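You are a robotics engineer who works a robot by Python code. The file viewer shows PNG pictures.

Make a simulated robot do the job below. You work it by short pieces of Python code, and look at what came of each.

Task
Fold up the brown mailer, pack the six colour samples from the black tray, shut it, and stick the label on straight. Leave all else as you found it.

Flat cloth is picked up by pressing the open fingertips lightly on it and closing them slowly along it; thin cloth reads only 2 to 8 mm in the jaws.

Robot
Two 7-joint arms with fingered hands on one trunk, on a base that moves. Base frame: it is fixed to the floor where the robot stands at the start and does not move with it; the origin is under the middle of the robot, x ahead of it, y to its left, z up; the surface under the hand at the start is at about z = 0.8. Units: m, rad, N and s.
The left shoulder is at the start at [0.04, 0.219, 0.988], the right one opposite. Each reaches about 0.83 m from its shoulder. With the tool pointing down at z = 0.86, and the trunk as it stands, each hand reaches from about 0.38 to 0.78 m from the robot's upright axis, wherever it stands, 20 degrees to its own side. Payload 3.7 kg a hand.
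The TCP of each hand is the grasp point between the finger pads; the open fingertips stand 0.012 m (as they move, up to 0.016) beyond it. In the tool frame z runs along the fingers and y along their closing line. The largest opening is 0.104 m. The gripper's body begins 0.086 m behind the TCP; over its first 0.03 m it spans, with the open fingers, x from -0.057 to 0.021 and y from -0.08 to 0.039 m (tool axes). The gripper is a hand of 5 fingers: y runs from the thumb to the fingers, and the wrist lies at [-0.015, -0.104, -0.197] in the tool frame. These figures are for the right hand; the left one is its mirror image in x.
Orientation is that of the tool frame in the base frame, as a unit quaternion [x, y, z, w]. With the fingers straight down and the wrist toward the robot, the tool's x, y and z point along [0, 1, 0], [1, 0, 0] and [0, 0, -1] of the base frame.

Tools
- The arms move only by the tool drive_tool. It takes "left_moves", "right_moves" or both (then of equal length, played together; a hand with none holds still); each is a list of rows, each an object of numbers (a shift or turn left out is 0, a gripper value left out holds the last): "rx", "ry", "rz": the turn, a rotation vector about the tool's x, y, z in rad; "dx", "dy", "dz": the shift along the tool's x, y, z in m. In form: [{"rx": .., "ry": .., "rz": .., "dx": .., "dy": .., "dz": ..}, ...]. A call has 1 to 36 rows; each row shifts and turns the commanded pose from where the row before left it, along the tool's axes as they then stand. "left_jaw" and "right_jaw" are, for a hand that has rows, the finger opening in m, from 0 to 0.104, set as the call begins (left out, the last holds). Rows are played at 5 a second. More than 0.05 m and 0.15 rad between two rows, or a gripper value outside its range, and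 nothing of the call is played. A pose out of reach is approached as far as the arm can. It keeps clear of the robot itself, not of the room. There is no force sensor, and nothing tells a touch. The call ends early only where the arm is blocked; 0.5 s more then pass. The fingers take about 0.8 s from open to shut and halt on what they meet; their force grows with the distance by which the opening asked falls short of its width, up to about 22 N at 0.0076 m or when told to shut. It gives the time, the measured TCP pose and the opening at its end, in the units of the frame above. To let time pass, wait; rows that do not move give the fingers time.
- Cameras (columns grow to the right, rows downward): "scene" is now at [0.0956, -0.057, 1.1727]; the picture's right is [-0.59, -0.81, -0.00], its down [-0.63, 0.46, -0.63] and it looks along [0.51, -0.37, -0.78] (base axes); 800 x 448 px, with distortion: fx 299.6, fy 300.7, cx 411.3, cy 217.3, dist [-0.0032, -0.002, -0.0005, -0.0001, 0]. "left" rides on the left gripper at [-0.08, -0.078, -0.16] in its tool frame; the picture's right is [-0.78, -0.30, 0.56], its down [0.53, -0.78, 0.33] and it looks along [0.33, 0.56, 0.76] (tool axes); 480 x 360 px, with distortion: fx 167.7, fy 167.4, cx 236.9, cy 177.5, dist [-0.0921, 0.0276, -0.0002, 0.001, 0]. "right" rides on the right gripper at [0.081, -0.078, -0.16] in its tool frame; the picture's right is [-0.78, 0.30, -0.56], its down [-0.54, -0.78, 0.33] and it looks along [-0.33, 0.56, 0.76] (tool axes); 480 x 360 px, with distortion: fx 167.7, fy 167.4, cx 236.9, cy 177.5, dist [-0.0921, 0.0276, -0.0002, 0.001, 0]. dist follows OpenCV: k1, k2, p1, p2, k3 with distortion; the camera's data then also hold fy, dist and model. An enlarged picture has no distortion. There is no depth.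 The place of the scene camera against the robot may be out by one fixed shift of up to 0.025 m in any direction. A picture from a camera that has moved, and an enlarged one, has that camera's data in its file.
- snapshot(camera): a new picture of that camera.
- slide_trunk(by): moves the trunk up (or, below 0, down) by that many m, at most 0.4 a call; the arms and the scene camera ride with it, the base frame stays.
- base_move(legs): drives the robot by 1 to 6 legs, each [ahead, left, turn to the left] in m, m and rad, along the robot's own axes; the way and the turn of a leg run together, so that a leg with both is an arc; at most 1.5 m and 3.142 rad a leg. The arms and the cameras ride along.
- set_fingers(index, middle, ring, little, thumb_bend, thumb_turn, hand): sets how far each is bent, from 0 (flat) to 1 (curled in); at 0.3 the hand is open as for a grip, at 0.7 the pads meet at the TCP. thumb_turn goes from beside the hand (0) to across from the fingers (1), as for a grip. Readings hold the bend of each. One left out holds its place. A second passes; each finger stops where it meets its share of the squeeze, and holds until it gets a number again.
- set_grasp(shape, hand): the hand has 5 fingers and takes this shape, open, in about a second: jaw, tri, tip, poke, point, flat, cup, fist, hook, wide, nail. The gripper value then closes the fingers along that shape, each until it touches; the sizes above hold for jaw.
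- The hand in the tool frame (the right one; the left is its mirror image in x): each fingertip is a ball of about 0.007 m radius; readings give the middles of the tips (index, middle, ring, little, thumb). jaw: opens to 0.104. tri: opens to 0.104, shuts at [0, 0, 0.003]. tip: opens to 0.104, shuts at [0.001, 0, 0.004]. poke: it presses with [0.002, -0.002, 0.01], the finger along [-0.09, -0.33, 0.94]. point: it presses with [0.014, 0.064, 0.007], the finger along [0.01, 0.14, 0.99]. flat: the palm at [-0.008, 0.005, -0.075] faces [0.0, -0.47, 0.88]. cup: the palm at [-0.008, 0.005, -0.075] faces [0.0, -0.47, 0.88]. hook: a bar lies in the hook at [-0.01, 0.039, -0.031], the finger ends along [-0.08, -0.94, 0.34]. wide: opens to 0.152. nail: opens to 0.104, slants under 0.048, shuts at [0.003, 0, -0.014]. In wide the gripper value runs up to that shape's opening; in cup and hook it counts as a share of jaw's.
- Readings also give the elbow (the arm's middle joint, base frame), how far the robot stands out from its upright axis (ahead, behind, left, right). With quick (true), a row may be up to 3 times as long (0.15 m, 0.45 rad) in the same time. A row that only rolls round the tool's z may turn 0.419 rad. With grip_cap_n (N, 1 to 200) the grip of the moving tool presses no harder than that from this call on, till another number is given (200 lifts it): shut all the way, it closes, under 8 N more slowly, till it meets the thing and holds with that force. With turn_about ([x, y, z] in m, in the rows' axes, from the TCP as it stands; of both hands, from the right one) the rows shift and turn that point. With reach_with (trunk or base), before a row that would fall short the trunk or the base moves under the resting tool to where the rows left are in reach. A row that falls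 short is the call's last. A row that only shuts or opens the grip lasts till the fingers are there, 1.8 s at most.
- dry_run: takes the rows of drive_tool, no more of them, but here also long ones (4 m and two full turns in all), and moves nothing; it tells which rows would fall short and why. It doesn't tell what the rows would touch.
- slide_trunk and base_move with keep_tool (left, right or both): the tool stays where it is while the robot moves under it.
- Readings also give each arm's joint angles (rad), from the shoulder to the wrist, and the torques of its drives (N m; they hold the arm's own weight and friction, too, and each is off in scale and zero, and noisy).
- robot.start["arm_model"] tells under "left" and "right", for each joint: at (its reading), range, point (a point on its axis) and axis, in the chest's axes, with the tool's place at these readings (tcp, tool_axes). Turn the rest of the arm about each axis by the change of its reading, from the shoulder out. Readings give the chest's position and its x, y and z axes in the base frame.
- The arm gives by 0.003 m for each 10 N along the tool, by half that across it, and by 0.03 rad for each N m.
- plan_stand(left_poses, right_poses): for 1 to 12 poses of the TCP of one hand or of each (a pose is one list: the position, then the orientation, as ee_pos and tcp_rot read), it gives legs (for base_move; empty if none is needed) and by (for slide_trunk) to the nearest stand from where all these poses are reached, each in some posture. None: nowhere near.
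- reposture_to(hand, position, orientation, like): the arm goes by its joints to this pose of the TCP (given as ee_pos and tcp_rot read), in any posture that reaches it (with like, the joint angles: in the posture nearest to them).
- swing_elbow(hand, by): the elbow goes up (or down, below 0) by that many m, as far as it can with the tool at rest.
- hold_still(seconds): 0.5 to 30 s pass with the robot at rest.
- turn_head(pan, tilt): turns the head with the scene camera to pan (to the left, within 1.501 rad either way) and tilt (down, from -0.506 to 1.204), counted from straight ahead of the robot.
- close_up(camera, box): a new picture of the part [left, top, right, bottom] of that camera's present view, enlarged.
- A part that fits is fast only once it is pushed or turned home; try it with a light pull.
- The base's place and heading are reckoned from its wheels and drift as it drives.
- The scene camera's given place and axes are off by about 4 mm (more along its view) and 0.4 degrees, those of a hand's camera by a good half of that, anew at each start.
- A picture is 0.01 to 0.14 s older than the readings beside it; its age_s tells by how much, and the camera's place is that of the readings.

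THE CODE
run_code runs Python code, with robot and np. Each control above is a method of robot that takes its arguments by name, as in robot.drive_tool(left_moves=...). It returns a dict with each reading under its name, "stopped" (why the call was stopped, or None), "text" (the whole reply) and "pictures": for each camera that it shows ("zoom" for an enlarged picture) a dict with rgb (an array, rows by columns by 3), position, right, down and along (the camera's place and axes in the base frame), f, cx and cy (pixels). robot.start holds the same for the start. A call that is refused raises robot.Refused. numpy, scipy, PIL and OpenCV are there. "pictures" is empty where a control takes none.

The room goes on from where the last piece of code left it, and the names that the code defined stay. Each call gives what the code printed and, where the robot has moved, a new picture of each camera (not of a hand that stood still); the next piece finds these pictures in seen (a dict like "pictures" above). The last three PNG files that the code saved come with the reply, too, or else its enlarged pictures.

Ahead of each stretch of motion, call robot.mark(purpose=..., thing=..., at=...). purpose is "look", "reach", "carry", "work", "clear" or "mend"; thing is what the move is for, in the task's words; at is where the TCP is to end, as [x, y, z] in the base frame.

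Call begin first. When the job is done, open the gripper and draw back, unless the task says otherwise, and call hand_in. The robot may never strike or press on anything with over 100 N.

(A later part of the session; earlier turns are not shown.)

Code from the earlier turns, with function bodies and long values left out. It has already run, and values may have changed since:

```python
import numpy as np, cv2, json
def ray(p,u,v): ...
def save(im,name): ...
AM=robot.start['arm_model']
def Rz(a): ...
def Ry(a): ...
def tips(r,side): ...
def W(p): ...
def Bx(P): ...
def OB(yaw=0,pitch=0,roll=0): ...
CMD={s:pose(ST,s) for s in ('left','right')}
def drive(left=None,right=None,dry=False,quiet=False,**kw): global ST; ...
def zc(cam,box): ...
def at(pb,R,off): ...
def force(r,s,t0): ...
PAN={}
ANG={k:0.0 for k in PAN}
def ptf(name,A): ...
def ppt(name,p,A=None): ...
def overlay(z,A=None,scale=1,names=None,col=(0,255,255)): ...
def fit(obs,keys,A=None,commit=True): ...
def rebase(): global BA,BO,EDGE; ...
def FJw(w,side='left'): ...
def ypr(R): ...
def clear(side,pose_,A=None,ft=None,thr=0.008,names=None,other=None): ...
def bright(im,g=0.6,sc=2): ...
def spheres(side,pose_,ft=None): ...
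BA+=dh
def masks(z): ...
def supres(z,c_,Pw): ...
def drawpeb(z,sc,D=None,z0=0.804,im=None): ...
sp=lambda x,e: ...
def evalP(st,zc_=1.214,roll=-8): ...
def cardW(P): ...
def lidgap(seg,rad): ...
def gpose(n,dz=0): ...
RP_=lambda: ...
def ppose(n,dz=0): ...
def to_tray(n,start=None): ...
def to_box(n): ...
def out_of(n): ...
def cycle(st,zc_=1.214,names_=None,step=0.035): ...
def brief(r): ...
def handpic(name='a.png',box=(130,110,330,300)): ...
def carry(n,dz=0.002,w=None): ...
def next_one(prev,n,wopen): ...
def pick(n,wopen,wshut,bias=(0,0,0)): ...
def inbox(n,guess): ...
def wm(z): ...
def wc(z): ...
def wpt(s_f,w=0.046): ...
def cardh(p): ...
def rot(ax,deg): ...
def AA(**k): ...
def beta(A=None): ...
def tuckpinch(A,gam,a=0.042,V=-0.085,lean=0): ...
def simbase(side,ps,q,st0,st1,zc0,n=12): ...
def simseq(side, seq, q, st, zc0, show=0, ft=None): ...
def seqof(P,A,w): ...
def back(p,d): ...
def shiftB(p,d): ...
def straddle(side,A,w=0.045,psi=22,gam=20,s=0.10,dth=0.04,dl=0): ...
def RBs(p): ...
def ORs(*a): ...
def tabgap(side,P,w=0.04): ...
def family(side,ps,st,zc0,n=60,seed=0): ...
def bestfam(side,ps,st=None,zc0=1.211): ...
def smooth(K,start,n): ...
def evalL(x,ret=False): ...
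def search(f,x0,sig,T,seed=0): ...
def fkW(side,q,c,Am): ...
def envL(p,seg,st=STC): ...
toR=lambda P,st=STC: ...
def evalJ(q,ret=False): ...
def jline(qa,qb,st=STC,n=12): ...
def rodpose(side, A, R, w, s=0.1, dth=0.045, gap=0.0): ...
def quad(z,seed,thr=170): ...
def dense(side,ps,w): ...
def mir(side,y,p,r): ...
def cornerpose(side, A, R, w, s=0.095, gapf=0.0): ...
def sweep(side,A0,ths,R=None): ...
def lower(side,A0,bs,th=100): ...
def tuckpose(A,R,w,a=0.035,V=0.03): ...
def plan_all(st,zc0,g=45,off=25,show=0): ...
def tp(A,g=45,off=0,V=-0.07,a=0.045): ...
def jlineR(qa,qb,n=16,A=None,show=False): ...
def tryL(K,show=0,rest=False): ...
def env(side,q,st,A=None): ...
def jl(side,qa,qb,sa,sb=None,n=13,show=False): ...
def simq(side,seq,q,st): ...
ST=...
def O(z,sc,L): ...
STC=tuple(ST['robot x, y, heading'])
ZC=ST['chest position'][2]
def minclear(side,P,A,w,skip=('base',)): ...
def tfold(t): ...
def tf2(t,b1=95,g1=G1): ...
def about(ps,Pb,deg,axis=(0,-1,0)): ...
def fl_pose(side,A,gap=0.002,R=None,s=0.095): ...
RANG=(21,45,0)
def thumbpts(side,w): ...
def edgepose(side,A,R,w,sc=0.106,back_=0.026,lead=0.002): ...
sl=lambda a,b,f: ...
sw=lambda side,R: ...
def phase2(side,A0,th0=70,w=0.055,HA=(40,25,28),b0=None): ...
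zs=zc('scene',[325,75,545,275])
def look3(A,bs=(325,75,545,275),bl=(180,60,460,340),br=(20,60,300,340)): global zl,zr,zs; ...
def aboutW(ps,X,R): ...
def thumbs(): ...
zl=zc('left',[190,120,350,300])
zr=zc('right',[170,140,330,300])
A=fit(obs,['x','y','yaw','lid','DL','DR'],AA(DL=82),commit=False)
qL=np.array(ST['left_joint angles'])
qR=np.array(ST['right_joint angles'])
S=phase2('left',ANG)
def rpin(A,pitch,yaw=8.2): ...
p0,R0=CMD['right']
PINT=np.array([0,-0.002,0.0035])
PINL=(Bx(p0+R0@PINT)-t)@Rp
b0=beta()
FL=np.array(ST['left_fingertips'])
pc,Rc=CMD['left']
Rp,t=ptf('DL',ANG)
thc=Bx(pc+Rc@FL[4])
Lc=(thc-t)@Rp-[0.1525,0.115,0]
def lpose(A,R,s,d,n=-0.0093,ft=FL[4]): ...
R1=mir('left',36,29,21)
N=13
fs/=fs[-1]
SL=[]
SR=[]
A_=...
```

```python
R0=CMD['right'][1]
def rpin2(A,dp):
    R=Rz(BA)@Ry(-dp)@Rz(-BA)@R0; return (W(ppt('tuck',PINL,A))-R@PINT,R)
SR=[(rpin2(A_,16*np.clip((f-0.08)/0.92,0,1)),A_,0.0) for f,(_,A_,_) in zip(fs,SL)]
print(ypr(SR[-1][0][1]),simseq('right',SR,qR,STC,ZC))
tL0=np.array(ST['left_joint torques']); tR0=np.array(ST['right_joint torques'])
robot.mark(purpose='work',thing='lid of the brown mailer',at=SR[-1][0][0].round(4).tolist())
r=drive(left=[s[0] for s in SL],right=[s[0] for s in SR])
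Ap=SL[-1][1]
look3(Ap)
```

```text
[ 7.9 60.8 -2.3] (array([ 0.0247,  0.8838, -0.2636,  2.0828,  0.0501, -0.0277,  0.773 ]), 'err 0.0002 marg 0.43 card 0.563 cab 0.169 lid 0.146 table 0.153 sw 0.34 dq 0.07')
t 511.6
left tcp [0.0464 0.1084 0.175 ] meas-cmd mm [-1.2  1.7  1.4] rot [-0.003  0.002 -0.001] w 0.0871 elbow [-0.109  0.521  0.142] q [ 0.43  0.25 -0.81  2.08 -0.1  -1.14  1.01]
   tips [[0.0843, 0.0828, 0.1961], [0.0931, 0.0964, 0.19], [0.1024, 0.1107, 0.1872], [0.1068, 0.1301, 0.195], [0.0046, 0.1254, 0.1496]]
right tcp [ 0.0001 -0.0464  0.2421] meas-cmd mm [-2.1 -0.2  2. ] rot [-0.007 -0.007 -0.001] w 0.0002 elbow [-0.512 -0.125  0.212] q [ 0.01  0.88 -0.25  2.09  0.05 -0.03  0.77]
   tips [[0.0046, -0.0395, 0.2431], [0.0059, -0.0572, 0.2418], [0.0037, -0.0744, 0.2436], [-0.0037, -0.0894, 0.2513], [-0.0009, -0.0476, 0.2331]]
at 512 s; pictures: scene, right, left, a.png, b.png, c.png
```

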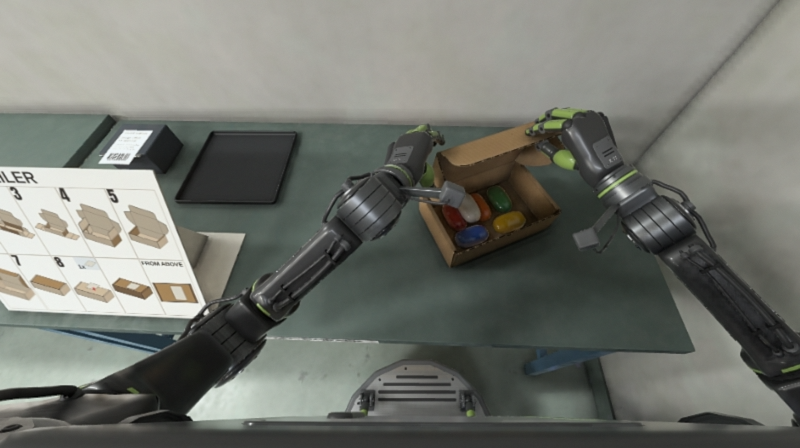

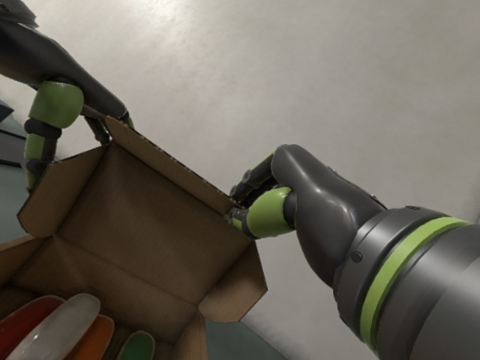

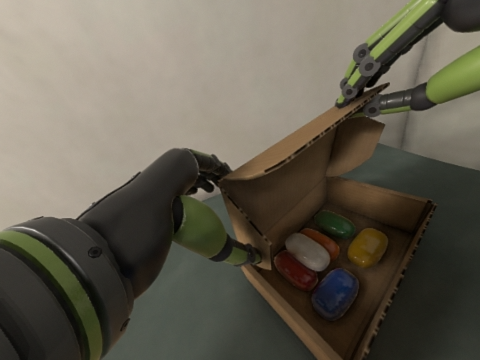

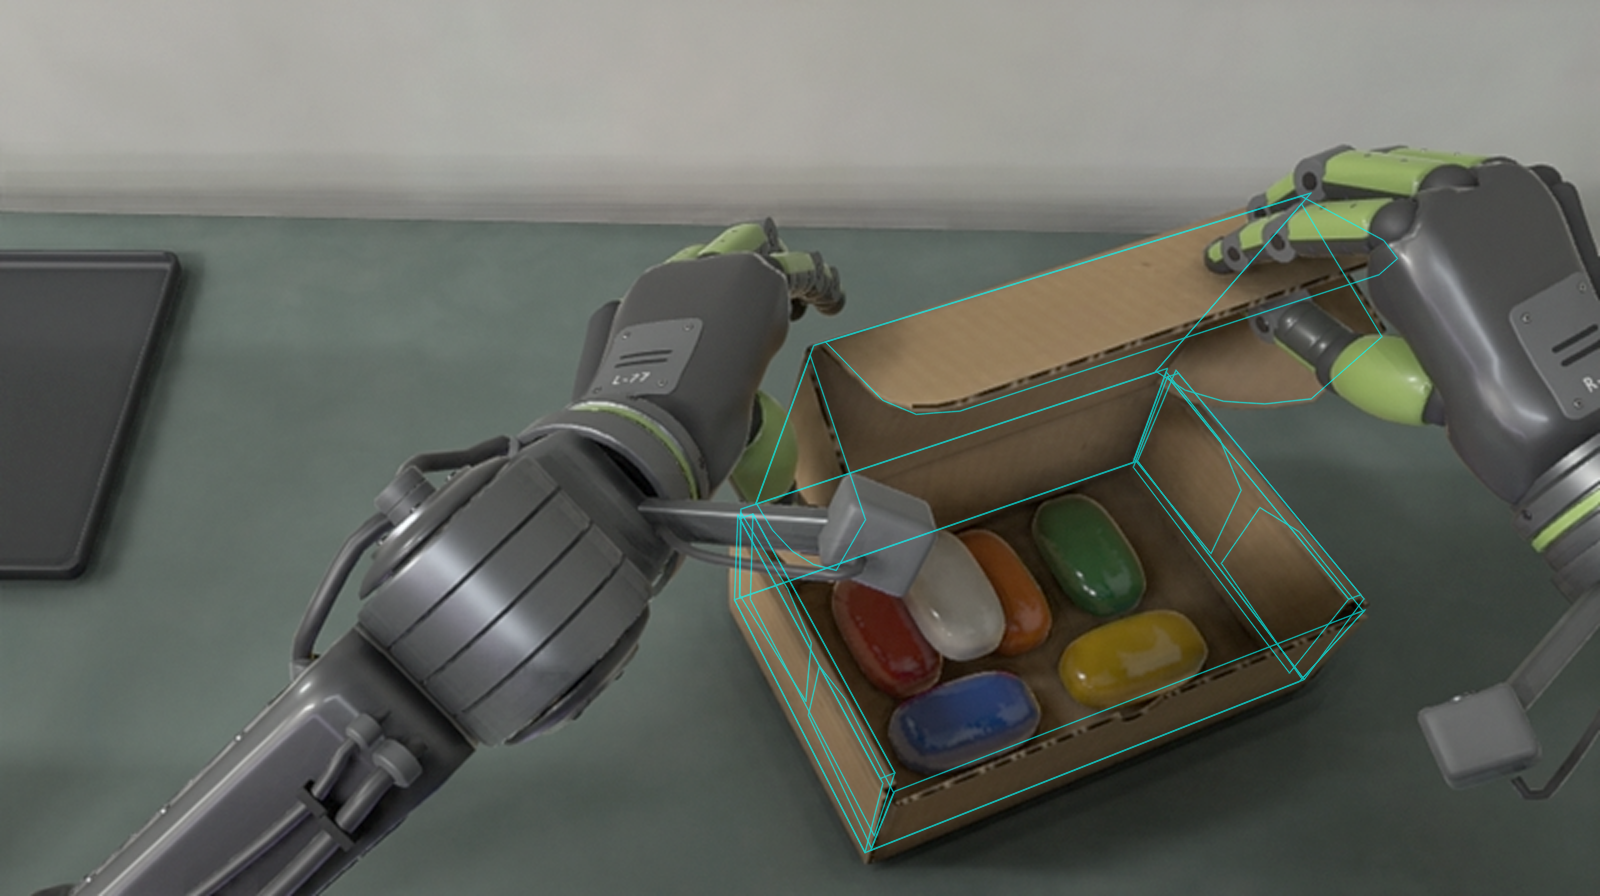

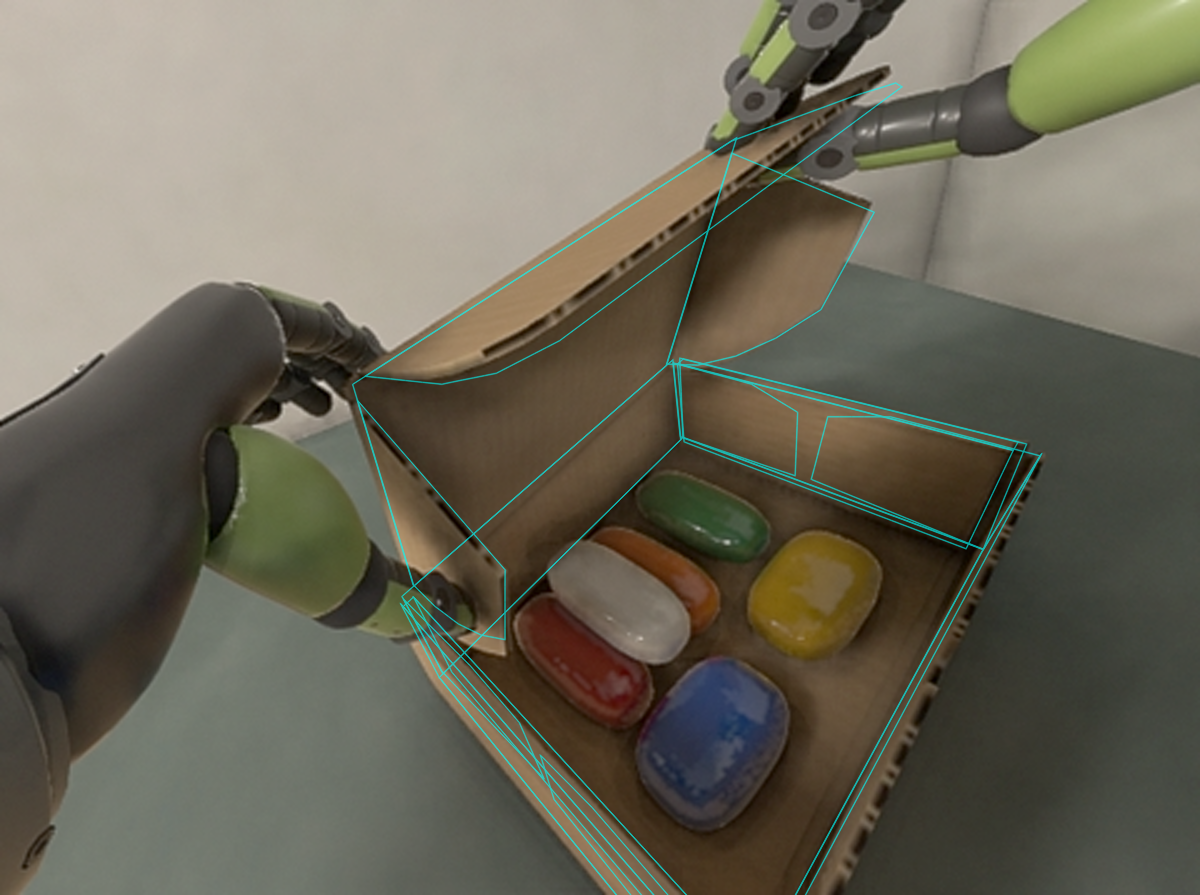

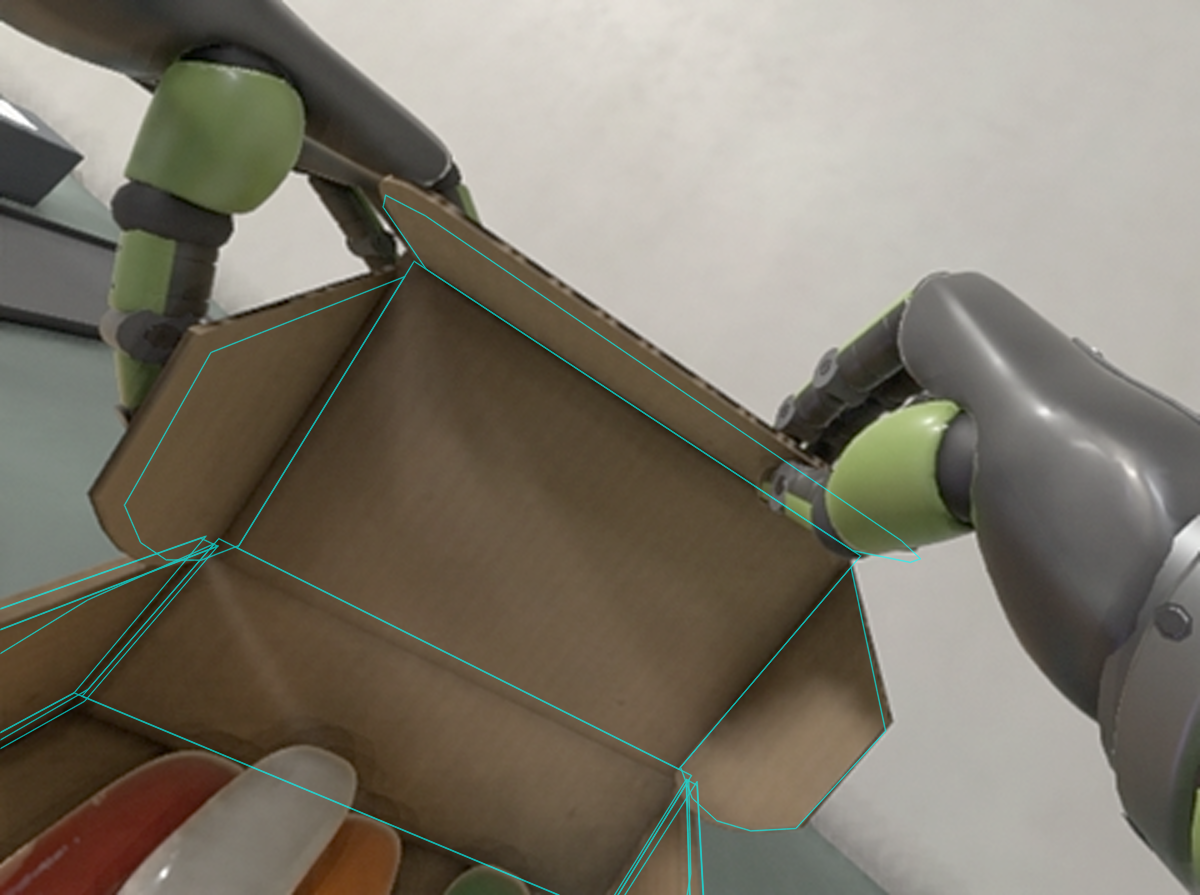

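```python
z1=zc('left',[305,160,375,230]); save(bright(z1['rgb'],0.6,1.2),'a.png')
z2=zc('right',[160,285,240,360]); save(bright(z2['rgb'],0.6,1.2),'b.png')
z3=zc('scene',[495,140,555,190]); save(bright(z3['rgb'],0.6,1.2),'c.png')
print(z1['rgb'].shape,z2['rgb'].shape,z3['rgb'].shape)
```

```text
(358, 480, 3) (358, 480, 3) (448, 800, 3)
at 512 s; pictures: a.png, b.png, c.png
```

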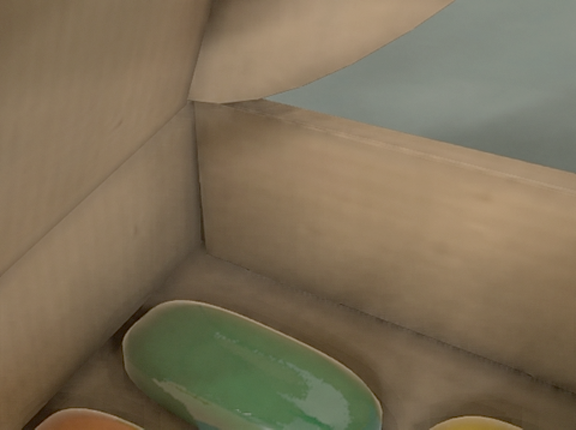

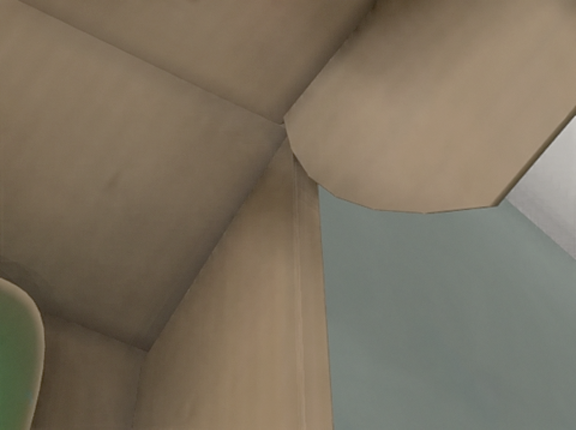

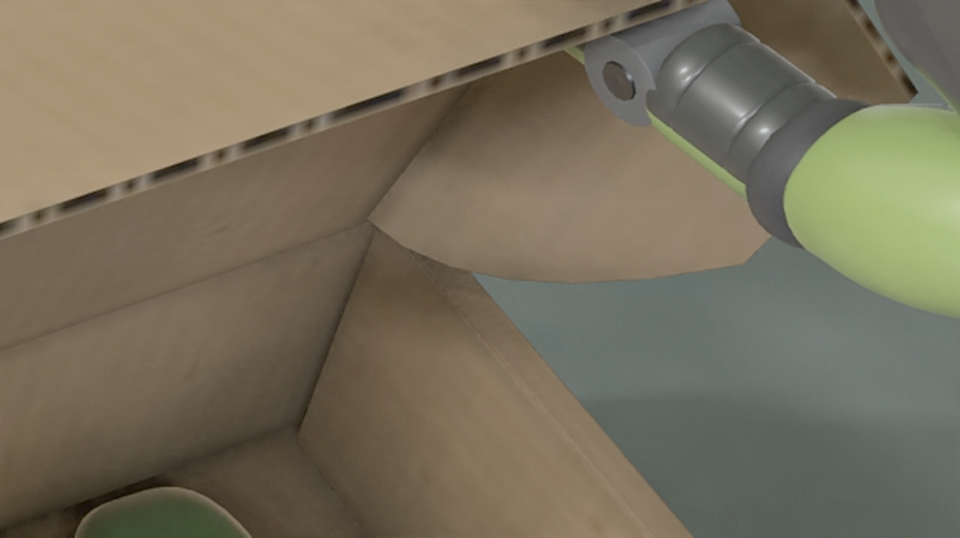

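```python
obs=O(zs,2,[(872,864,'base',(-0.079,0.126)),(808,346,'lid',(0.3065,0.115))])+O(zl,2.5,[(871,205,'DR',(0.277,-0.179)),(503,572,'DL',(0.277,0.179)),(505,655,'DL',(0.22,0.179)),(1043,456,'F',(-0.1525,-0.123)),(888,70,'tuck',(0.368,-0.104))])+O(zr,2.5,[(192,327,'DL',(0.277,0.179)),(90,497,'DL',(0.22,0.179)),(405,255,'lid',(0.3065,0.115)),(225,540,'lid',(0.1525,0.115)),(893,720,'DR',(0.277,-0.179)),(384,178,'tuck',(0.368,0.104))])+O(z1,1.2,[(190,100,'lid',(0.1525,-0.115))])+O(z2,1.2,[(284,123,'lid',(0.1525,-0.115)),(496,208,'DR',(0.22,-0.179))])+O(z3,1.2,[(368,220,'lid',(0.1525,-0.115)),(745,263,'DR',(0.22,-0.179)),(915,97,'DR',(0.277,-0.179))])
A=fit(obs,['x','y','yaw','B','lid','tuck','DL','DR'],Ap,commit=False); print(beta(A))
Rp,t=ptf('DR',A)
def onpanel(z,u,v,sc,name,A):
    Rp,t=ptf(name,A); d=Rz(-BA)@ray(z,(u+0.5)/sc-0.5,(v+0.5)/sc-0.5); o=Bx(z['position']); k=((t-o)@Rp[:,2])/(d@Rp[:,2]); X=o+k*d; return (X-t)@Rp,X
for z,P in ((z2,[(284,123),(291,152),(308,178),(335,197),(373,209),(424,214),(496,208)]),(z3,[(368,220),(408,248),(460,269),(520,280),(580,283),(655,278),(745,263)])):
    for u,v in P:
        L,X=onpanel(z,u,v,1.2,'DR',A); print((L[:2]-[0.1525,-0.115]).round(4),X.round(4))
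    print()
print([ppt('TR',p,A).round(4) for p in PAN['TR'][3]])
```

```text
{'x': -0.0038, 'y': 0.0016, 'yaw': 0.6, 'B': 90.0, 'lid': 13.5, 'tuck': 57.9, 'DL': 88.9, 'DR': 69.9} res mm [2.1 1.  1.8 1.5 0.7 1.7 0.9 1.1 1.4 1.6 4.9 1.1 1.1 0.3 1.6 1.3 1.4 1.3 0.5]
76.48300178672964
Traceback (most recent call last):
  File "code322", line 8, in <module>
    L,X=onpanel(z,u,v,1.2,'DR',A); print((L[:2]-[0.1525,-0.115]).round(4),X.round(4))
        ~~~~~~~^^^^^^^^^^^^^^^^^^
  File "code322", line 5, in onpanel
    Rp,t=ptf(name,A); d=Rz(-BA)@ray(z,(u+0.5)/sc-0.5,(v+0.5)/sc-0.5); o=Bx(z['position']); k=((t-o)@Rp[:,2])/(d@Rp[:,2]); X=o+k*d; return (X-t)@Rp,X
                        ~~~~~~~^~~~~~~~~~~~~~~~~~~~~~~~~~~~~~~~~~~~~
ValueError: matmul: Input operand 1 has a mismatch in its core dimension 0, with gufunc signature (n?,k),(k,m?)->(n?,m?) (size 2 is different from 3)
at 512 s; pictures: none, as the robot has not moved
```

```python
def onpanel(z,u,v,sc,name,A):
    Rp,t=ptf(name,A); o,d=ray(z,(u+0.5)/sc-0.5,(v+0.5)/sc-0.5); d=Rz(-BA)@d; o=Bx(o); k=((t-o)@Rp[:,2])/(d@Rp[:,2]); X=o+k*d; return (X-t)@Rp,X
for z,P in ((z2,[(284,123),(291,152),(308,178),(335,197),(373,209),(424,214),(496,208)]),(z3,[(368,220),(408,248),(460,269),(520,280),(580,283),(655,278),(745,263)])):
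    for u,v in P:
        L,X=onpanel(z,u,v,1.2,'DR',A); print((L[:2]-[0.1525,-0.115]).round(4),X.round(4))
    print()
print([ppt('TR',p,A).round(4) for p in PAN['TR'][3]])
for z,nm,sc in ((z1,'a.png',2),(z2,'b.png',2),(z3,'c.png',1.5)): save(overlay(dict(z,rgb=bright(z['rgb'],0.6,1)),A,scale=sc),nm)
```

```text
[ 0.0003 -0.0019] [ 0.0747 -0.1132  0.0767]
[ 0.0013 -0.0107] [ 0.0664 -0.1163  0.0757]
[ 0.0067 -0.0209] [ 0.0559 -0.1199  0.0787]
[ 0.016  -0.0314] [ 0.0442 -0.1236  0.0854]
[ 0.029  -0.0421] [ 0.0314 -0.1275  0.0957]
[ 0.0457 -0.0534] [ 0.0173 -0.1315  0.1095]
[ 0.0678 -0.0655] [ 0.0011 -0.1358  0.1283]

[-0.0002 -0.0014] [ 0.0752 -0.113   0.0763]
[ 0.0019 -0.012 ] [ 0.0651 -0.1168  0.0759]
[ 0.0082 -0.0235] [ 0.0532 -0.1208  0.0796]
[ 0.0184 -0.0345] [ 0.0408 -0.1247  0.0871]
[ 0.03  -0.044] [ 0.0294 -0.1281  0.0963]
[ 0.0459 -0.0542] [ 0.0165 -0.1318  0.1095]
[ 0.0657 -0.0645] [ 0.0024 -0.1355  0.1265]

[array([-0.0789, -0.1252,  0.0773]), array([-0.079 , -0.1182,  0.0775]), array([ 0.074 , -0.1165,  0.0775]), array([ 0.0741, -0.1235,  0.0773])]
at 512 s; pictures: a.png, b.png, c.png
```

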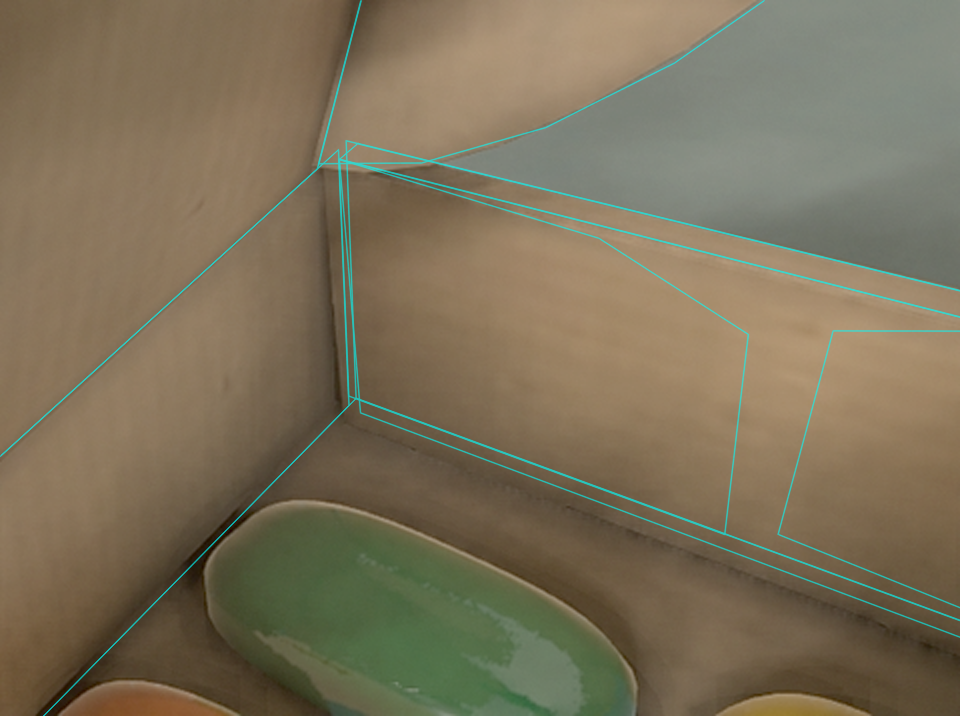

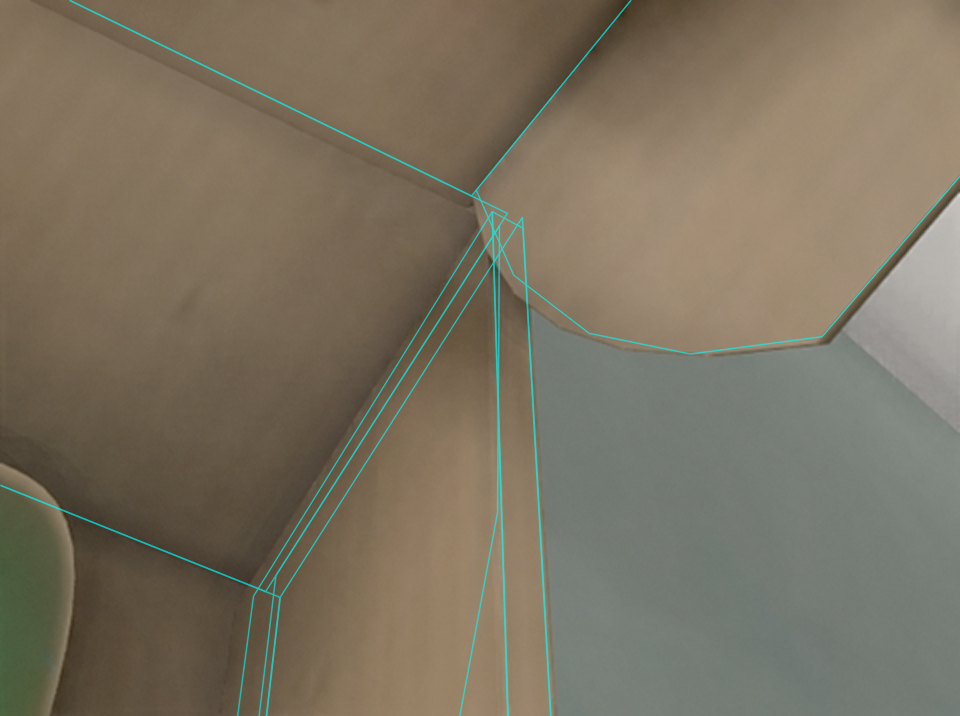

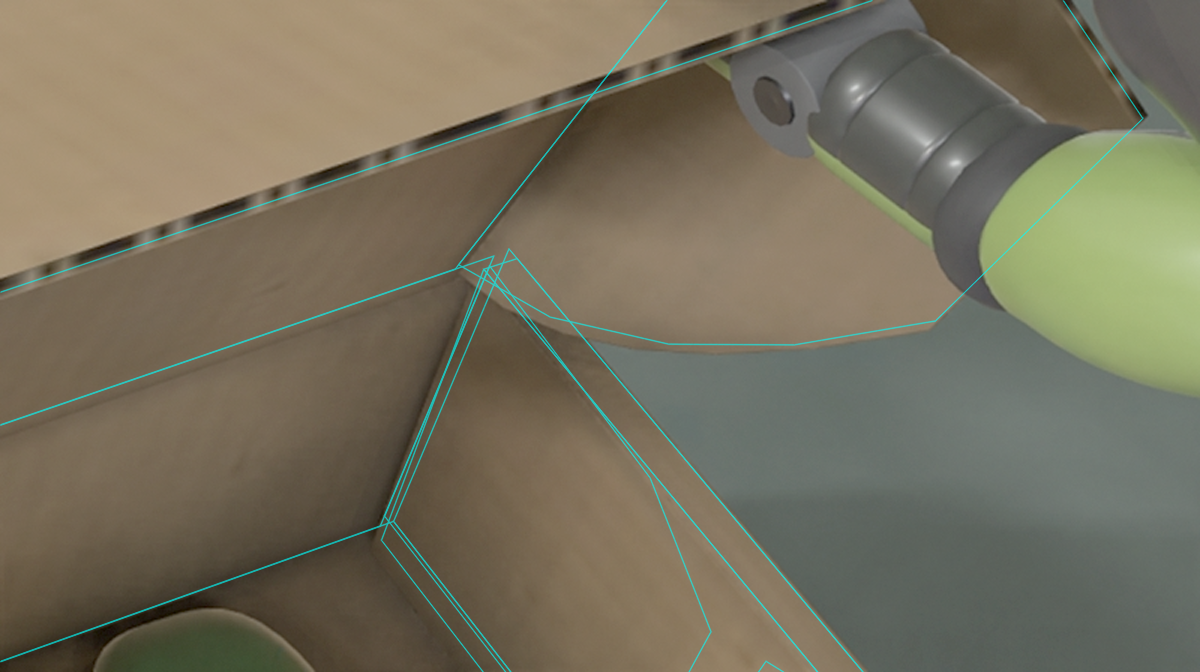

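```python
ANG.update(A); rebase()
arc=[(0.1525+0.0675*(k/6)**2,0.115+0.064*k/6) for k in range(7)]
PAN['DL']=PAN['DL'][:3]+(arc+[(0.277,0.179),(0.299,0.115)],); PAN['DR']=PAN['DR'][:3]+([(a,-b) for a,b in PAN['DL'][3]],)
def relcmd():
    global Lc,PINL,R0,Rc,b0,tk0
    pc,Rc=CMD['left']; Rp,t=ptf('DL',ANG); Lc=(Bx(pc+Rc@FL[4])-t)@Rp-[0.1525,0.115,0]
    Rp,t=ptf('tuck',ANG); p0,R0=CMD['right']; PINL=(Bx(p0+R0@PINT)-t)@Rp; b0=beta(); tk0=ANG['tuck']; print('Lc',Lc.round(4),'PINL',PINL.round(4),b0,tk0)
relcmd(); thumbs()
SL=[];SR=[]
for f in np.linspace(0,1,7)[1:]:
    A_=AA(beta=b0+(67.5-b0)*f,tuck=tk0+5*f,DL=ANG['DL']+2.5*min(1,2*f))
    SL.append((lpose(A_,Rc,Lc[0]+0.002*f,Lc[1]+(0.052-Lc[1])*f,Lc[2]),A_,0.087)); SR.append((rpin2(A_,10*f),A_,0.0))
for (pl,A_,w),(pr,_,_) in zip(SL,SR):
    print(round(beta(A_),1),round(A_['DL']),clear('left',pl,A_,FL,thr=0.02,other=spheres('right',pr,FJw(0,'right'))),clear('right',pr,A_,FJw(0,'right')))
qL=np.array(ST['left_joint angles']); qR=np.array(ST['right_joint angles'])
print(simseq('left',SL,qL,STC,ZC)[1]); print(simseq('right',SR,qR,STC,ZC)[1])
robot.mark(purpose='work',thing='lid of the brown mailer',at=SR[-1][0][0].round(4).tolist())
r=drive(left=[s[0] for s in SL],right=[s[0] for s in SR])
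Ap=SL[-1][1]
look3(Ap,bs=(400,100,600,280),bl=(200,60,460,340),br=(0,90,300,360))
```

```text
frame [ 0.4378 -0.4018  0.8   ] 18.44768405619132 edge -0.10745052029808413
Lc [ 0.0857  0.0481 -0.0044] PINL [ 0.3433 -0.0478  0.0017] 76.48300178672964 57.895890166780994
left [-36.6  29.  -21. ] thumb [0.0097 0.1237 0.1496] on flap [ 0.087   0.0505 -0.0077] {'lid': ('f0', 14), 'tuck': ('f0', 15), 'DL': ('tip4', -1)}
right [ 7.3 60.8 -2.3] thumb [ 0.0024 -0.0492  0.2331] on flap [ 0.1698 -0.013   0.0748] {'tuck': ('tip1', -4)}
75.0 90 {'lid': ('f0', 15), 'tuck': ('f0', 16), 'DL': ('tip4', -5)} {'tuck': ('tip4', -2)}
73.5 91 {'lid': ('f0', 16), 'tuck': ('f0', 16), 'DL': ('tip4', -5)} {'tuck': ('tip4', -2)}
72.0 91 {'lid': ('f0', 16), 'tuck': ('f0', 17), 'DL': ('tip4', -5)} {'tuck': ('tip4', -2)}
70.5 91 {'lid': ('f0', 16), 'tuck': ('f0', 18), 'DL': ('tip4', -5)} {'tuck': ('tip4', -2)}
69.0 91 {'lid': ('f0', 17), 'tuck': ('f0', 19), 'DL': ('tip4', -5)} {'tuck': ('tip4', -2)}
67.5 91 {'lid': ('f0', 18), 'tuck': ('f0', 19), 'DL': ('tip4', -5)} {'tuck': ('tip4', -2)}
err 0.0001 marg 0.44 card 0.125 cab 0.477 lid 0.120 table 0.074 sw 0.35 dq 0.02
err 0.0000 marg 0.44 card 0.590 cab 0.154 lid 0.146 table 0.115 sw 0.35 dq 0.05
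t 513.3
left tcp [0.0365 0.1037 0.164 ] meas-cmd mm [-1.   1.4  1.4] rot [ 0.    -0.001  0.002] w 0.0829 elbow [-0.117  0.518  0.134] q [ 0.39  0.24 -0.84  2.09 -0.16 -1.14  1.02]
   tips [[0.0741, 0.0778, 0.1852], [0.0831, 0.0913, 0.179], [0.0925, 0.1056, 0.1763], [0.0971, 0.1249, 0.1842], [-0.0038, 0.1214, 0.1388]]
right tcp [-0.0225 -0.0482  0.2261] meas-cmd mm [-3.1 -0.3  2.8] rot [-0.004 -0.005 -0.001] w 0.0002 elbow [-0.531 -0.067  0.174] q [-0.16  0.71 -0.11  2.02 -0.02  0.26  0.66]
   tips [[-0.0182, -0.0413, 0.2279], [-0.0163, -0.0576, 0.2278], [-0.0193, -0.0745, 0.2288], [-0.0282, -0.0912, 0.2344], [-0.0219, -0.0493, 0.217]]
at 513 s; pictures: scene, right, left, a.png, b.png, c.png
```

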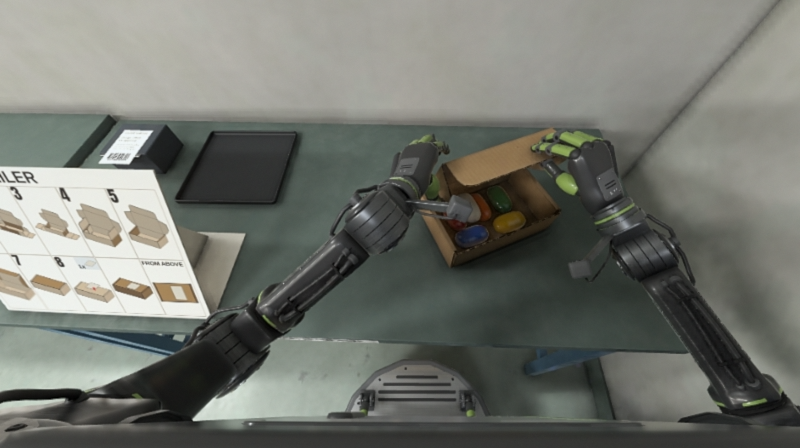

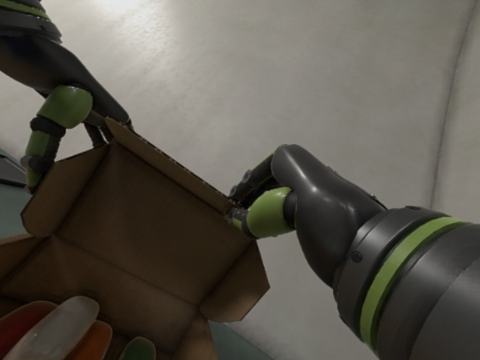

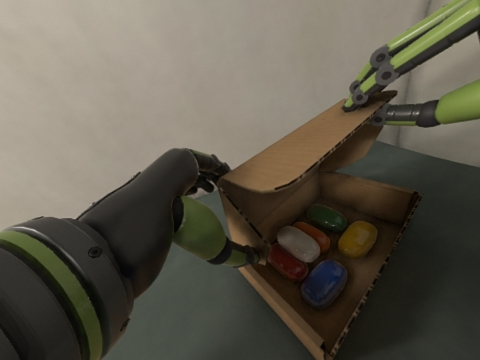

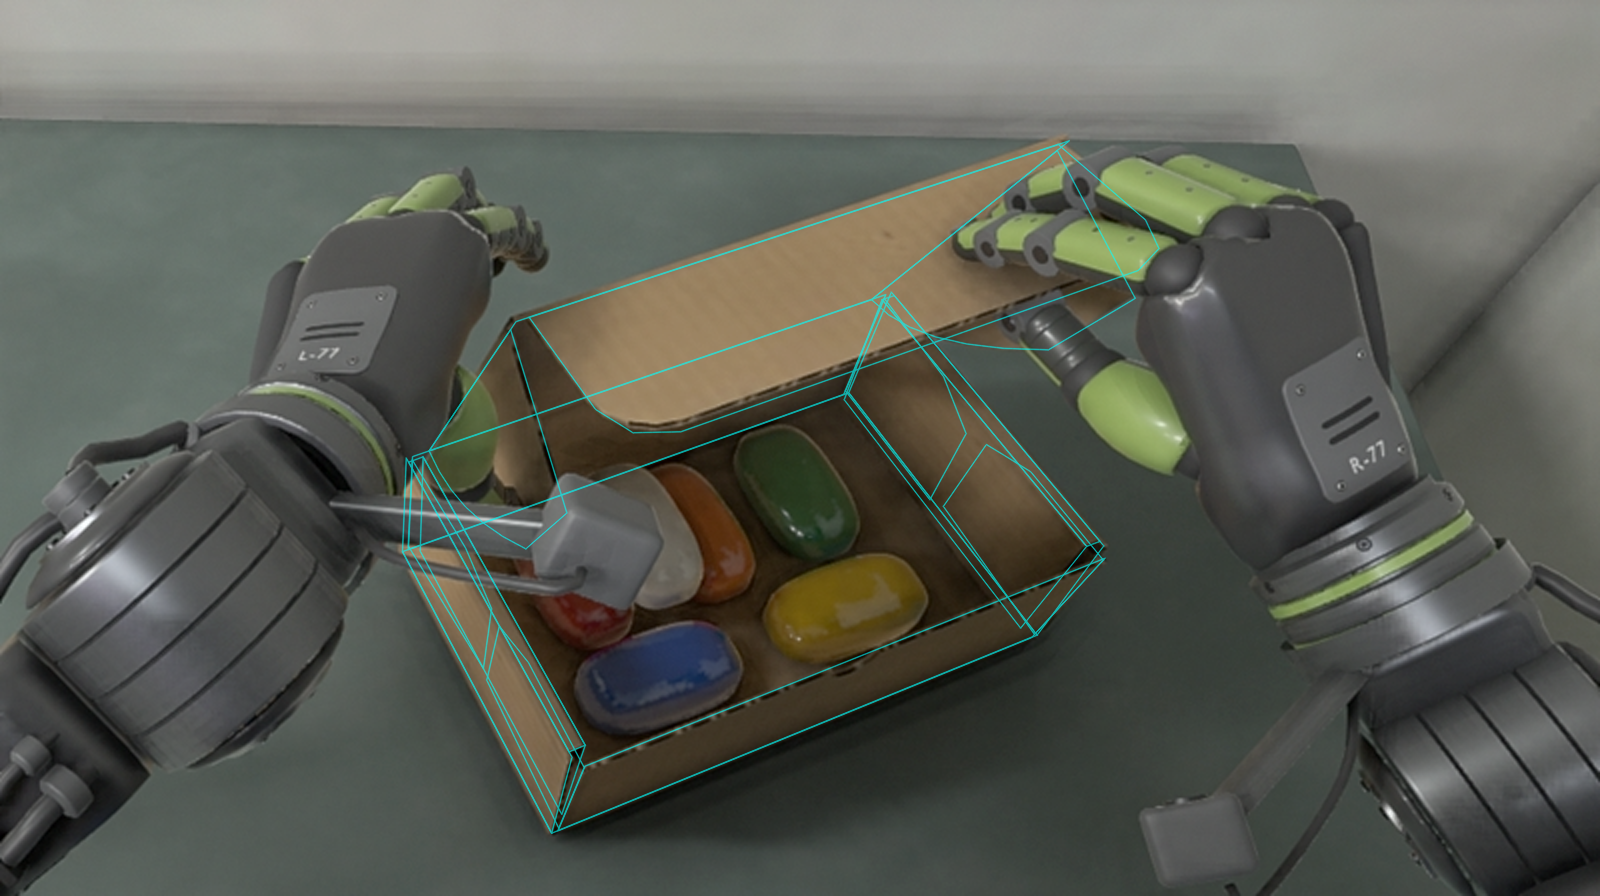

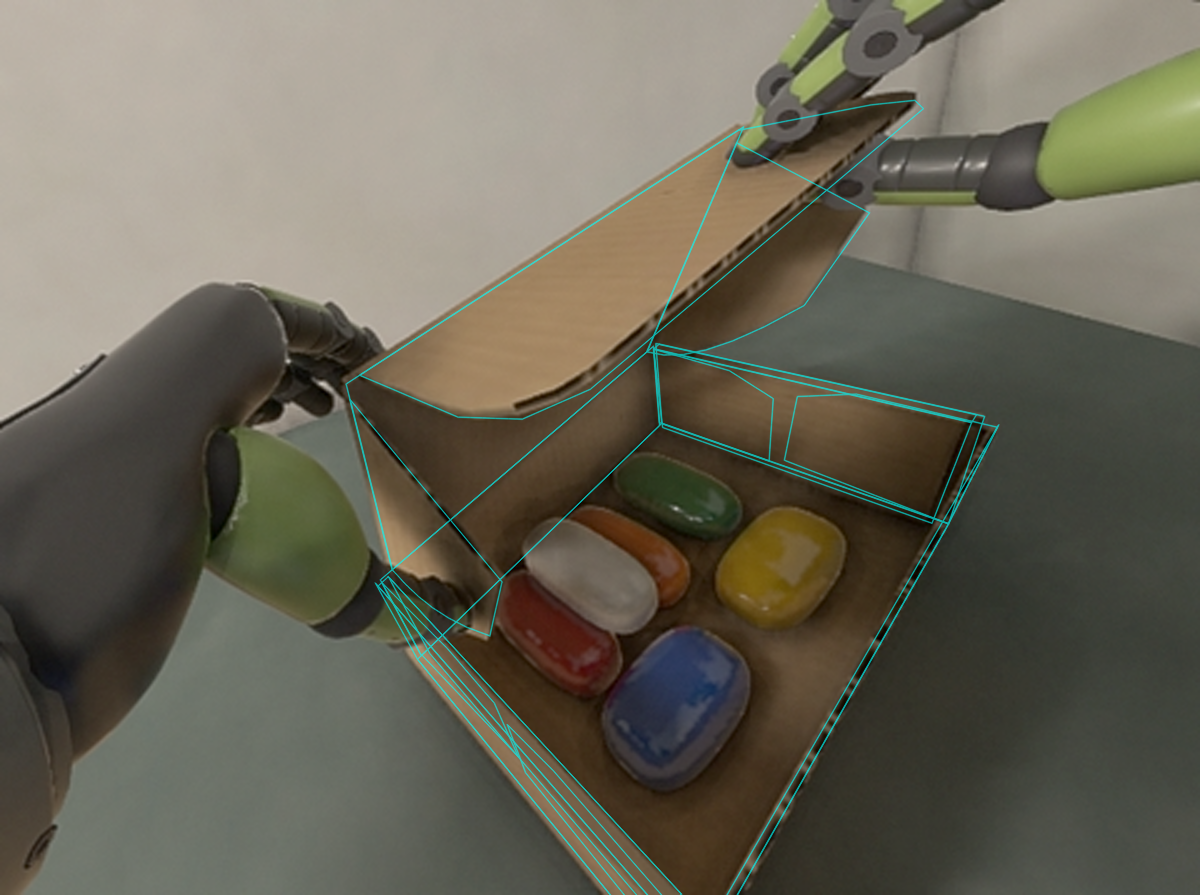

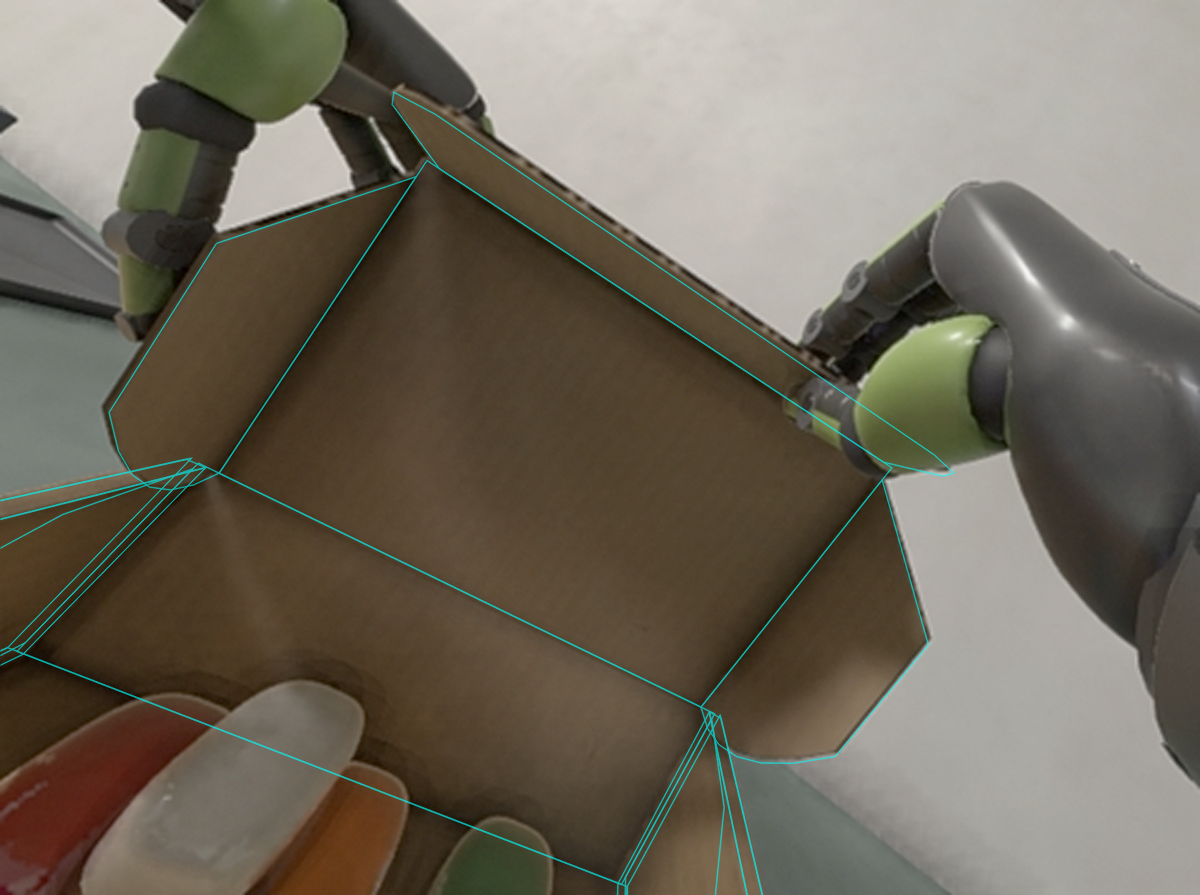

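```python
z1=zc('left',[300,155,370,207]); save(bright(z1['rgb'],0.55,2),'a.png')
z2=zc('right',[165,295,245,355]); save(bright(z2['rgb'],0.55,2),'b.png')
z3=zc('right',[20,210,100,270]); save(bright(z3['rgb'],0.55,2),'c.png')
obs=O(zs,2,[(553,833,'base',(-0.079,0.126)),(512,320,'lid',(0.3065,0.115)),(1066,138,'lid',(0.3065,-0.115)),(1036,636,'base',(-0.079,-0.126))])+O(zl,2.5,[(867,210,'DR',(0.277,-0.179)),(803,304,'DR',(0.22,-0.179)),(498,580,'DL',(0.277,0.179)),(488,636,'DL',(0.22,0.179)),(998,430,'F',(-0.1525,-0.123)),(917,97,'tuck',(0.368,-0.104))])+O(zr,2.5,[(214,237,'DL',(0.277,0.179)),(104,406,'DL',(0.22,0.179)),(428,158,'lid',(0.3065,0.115)),(215,472,'lid',(0.1525,0.115)),(931,638,'DR',(0.277,-0.179)),(837,756,'DR',(0.22,-0.179)),(398,87,'tuck',(0.368,0.104))])
A=fit(obs,['x','y','yaw','B','lid','tuck','DL','DR'],Ap,commit=False); print(beta(A))
print(force(r,'right',tR0),force(r,'left',tL0))
```

```text
{'x': -0.0006, 'y': 0.0007, 'yaw': 0.0, 'B': 90.4, 'lid': 21.4, 'tuck': 62.8, 'DL': 91.0, 'DR': 69.0} res mm [1.4 0.4 0.4 0.1 0.6 0.8 0.4 0.4 2.  1.4 0.3 0.4 0.4 0.1 1.1 0.7 0.5]
68.15613349798312
[-33.1   6.7 -10.7] [-1.6  9.8  1.2]
at 513 s; pictures: a.png, b.png, c.png
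```

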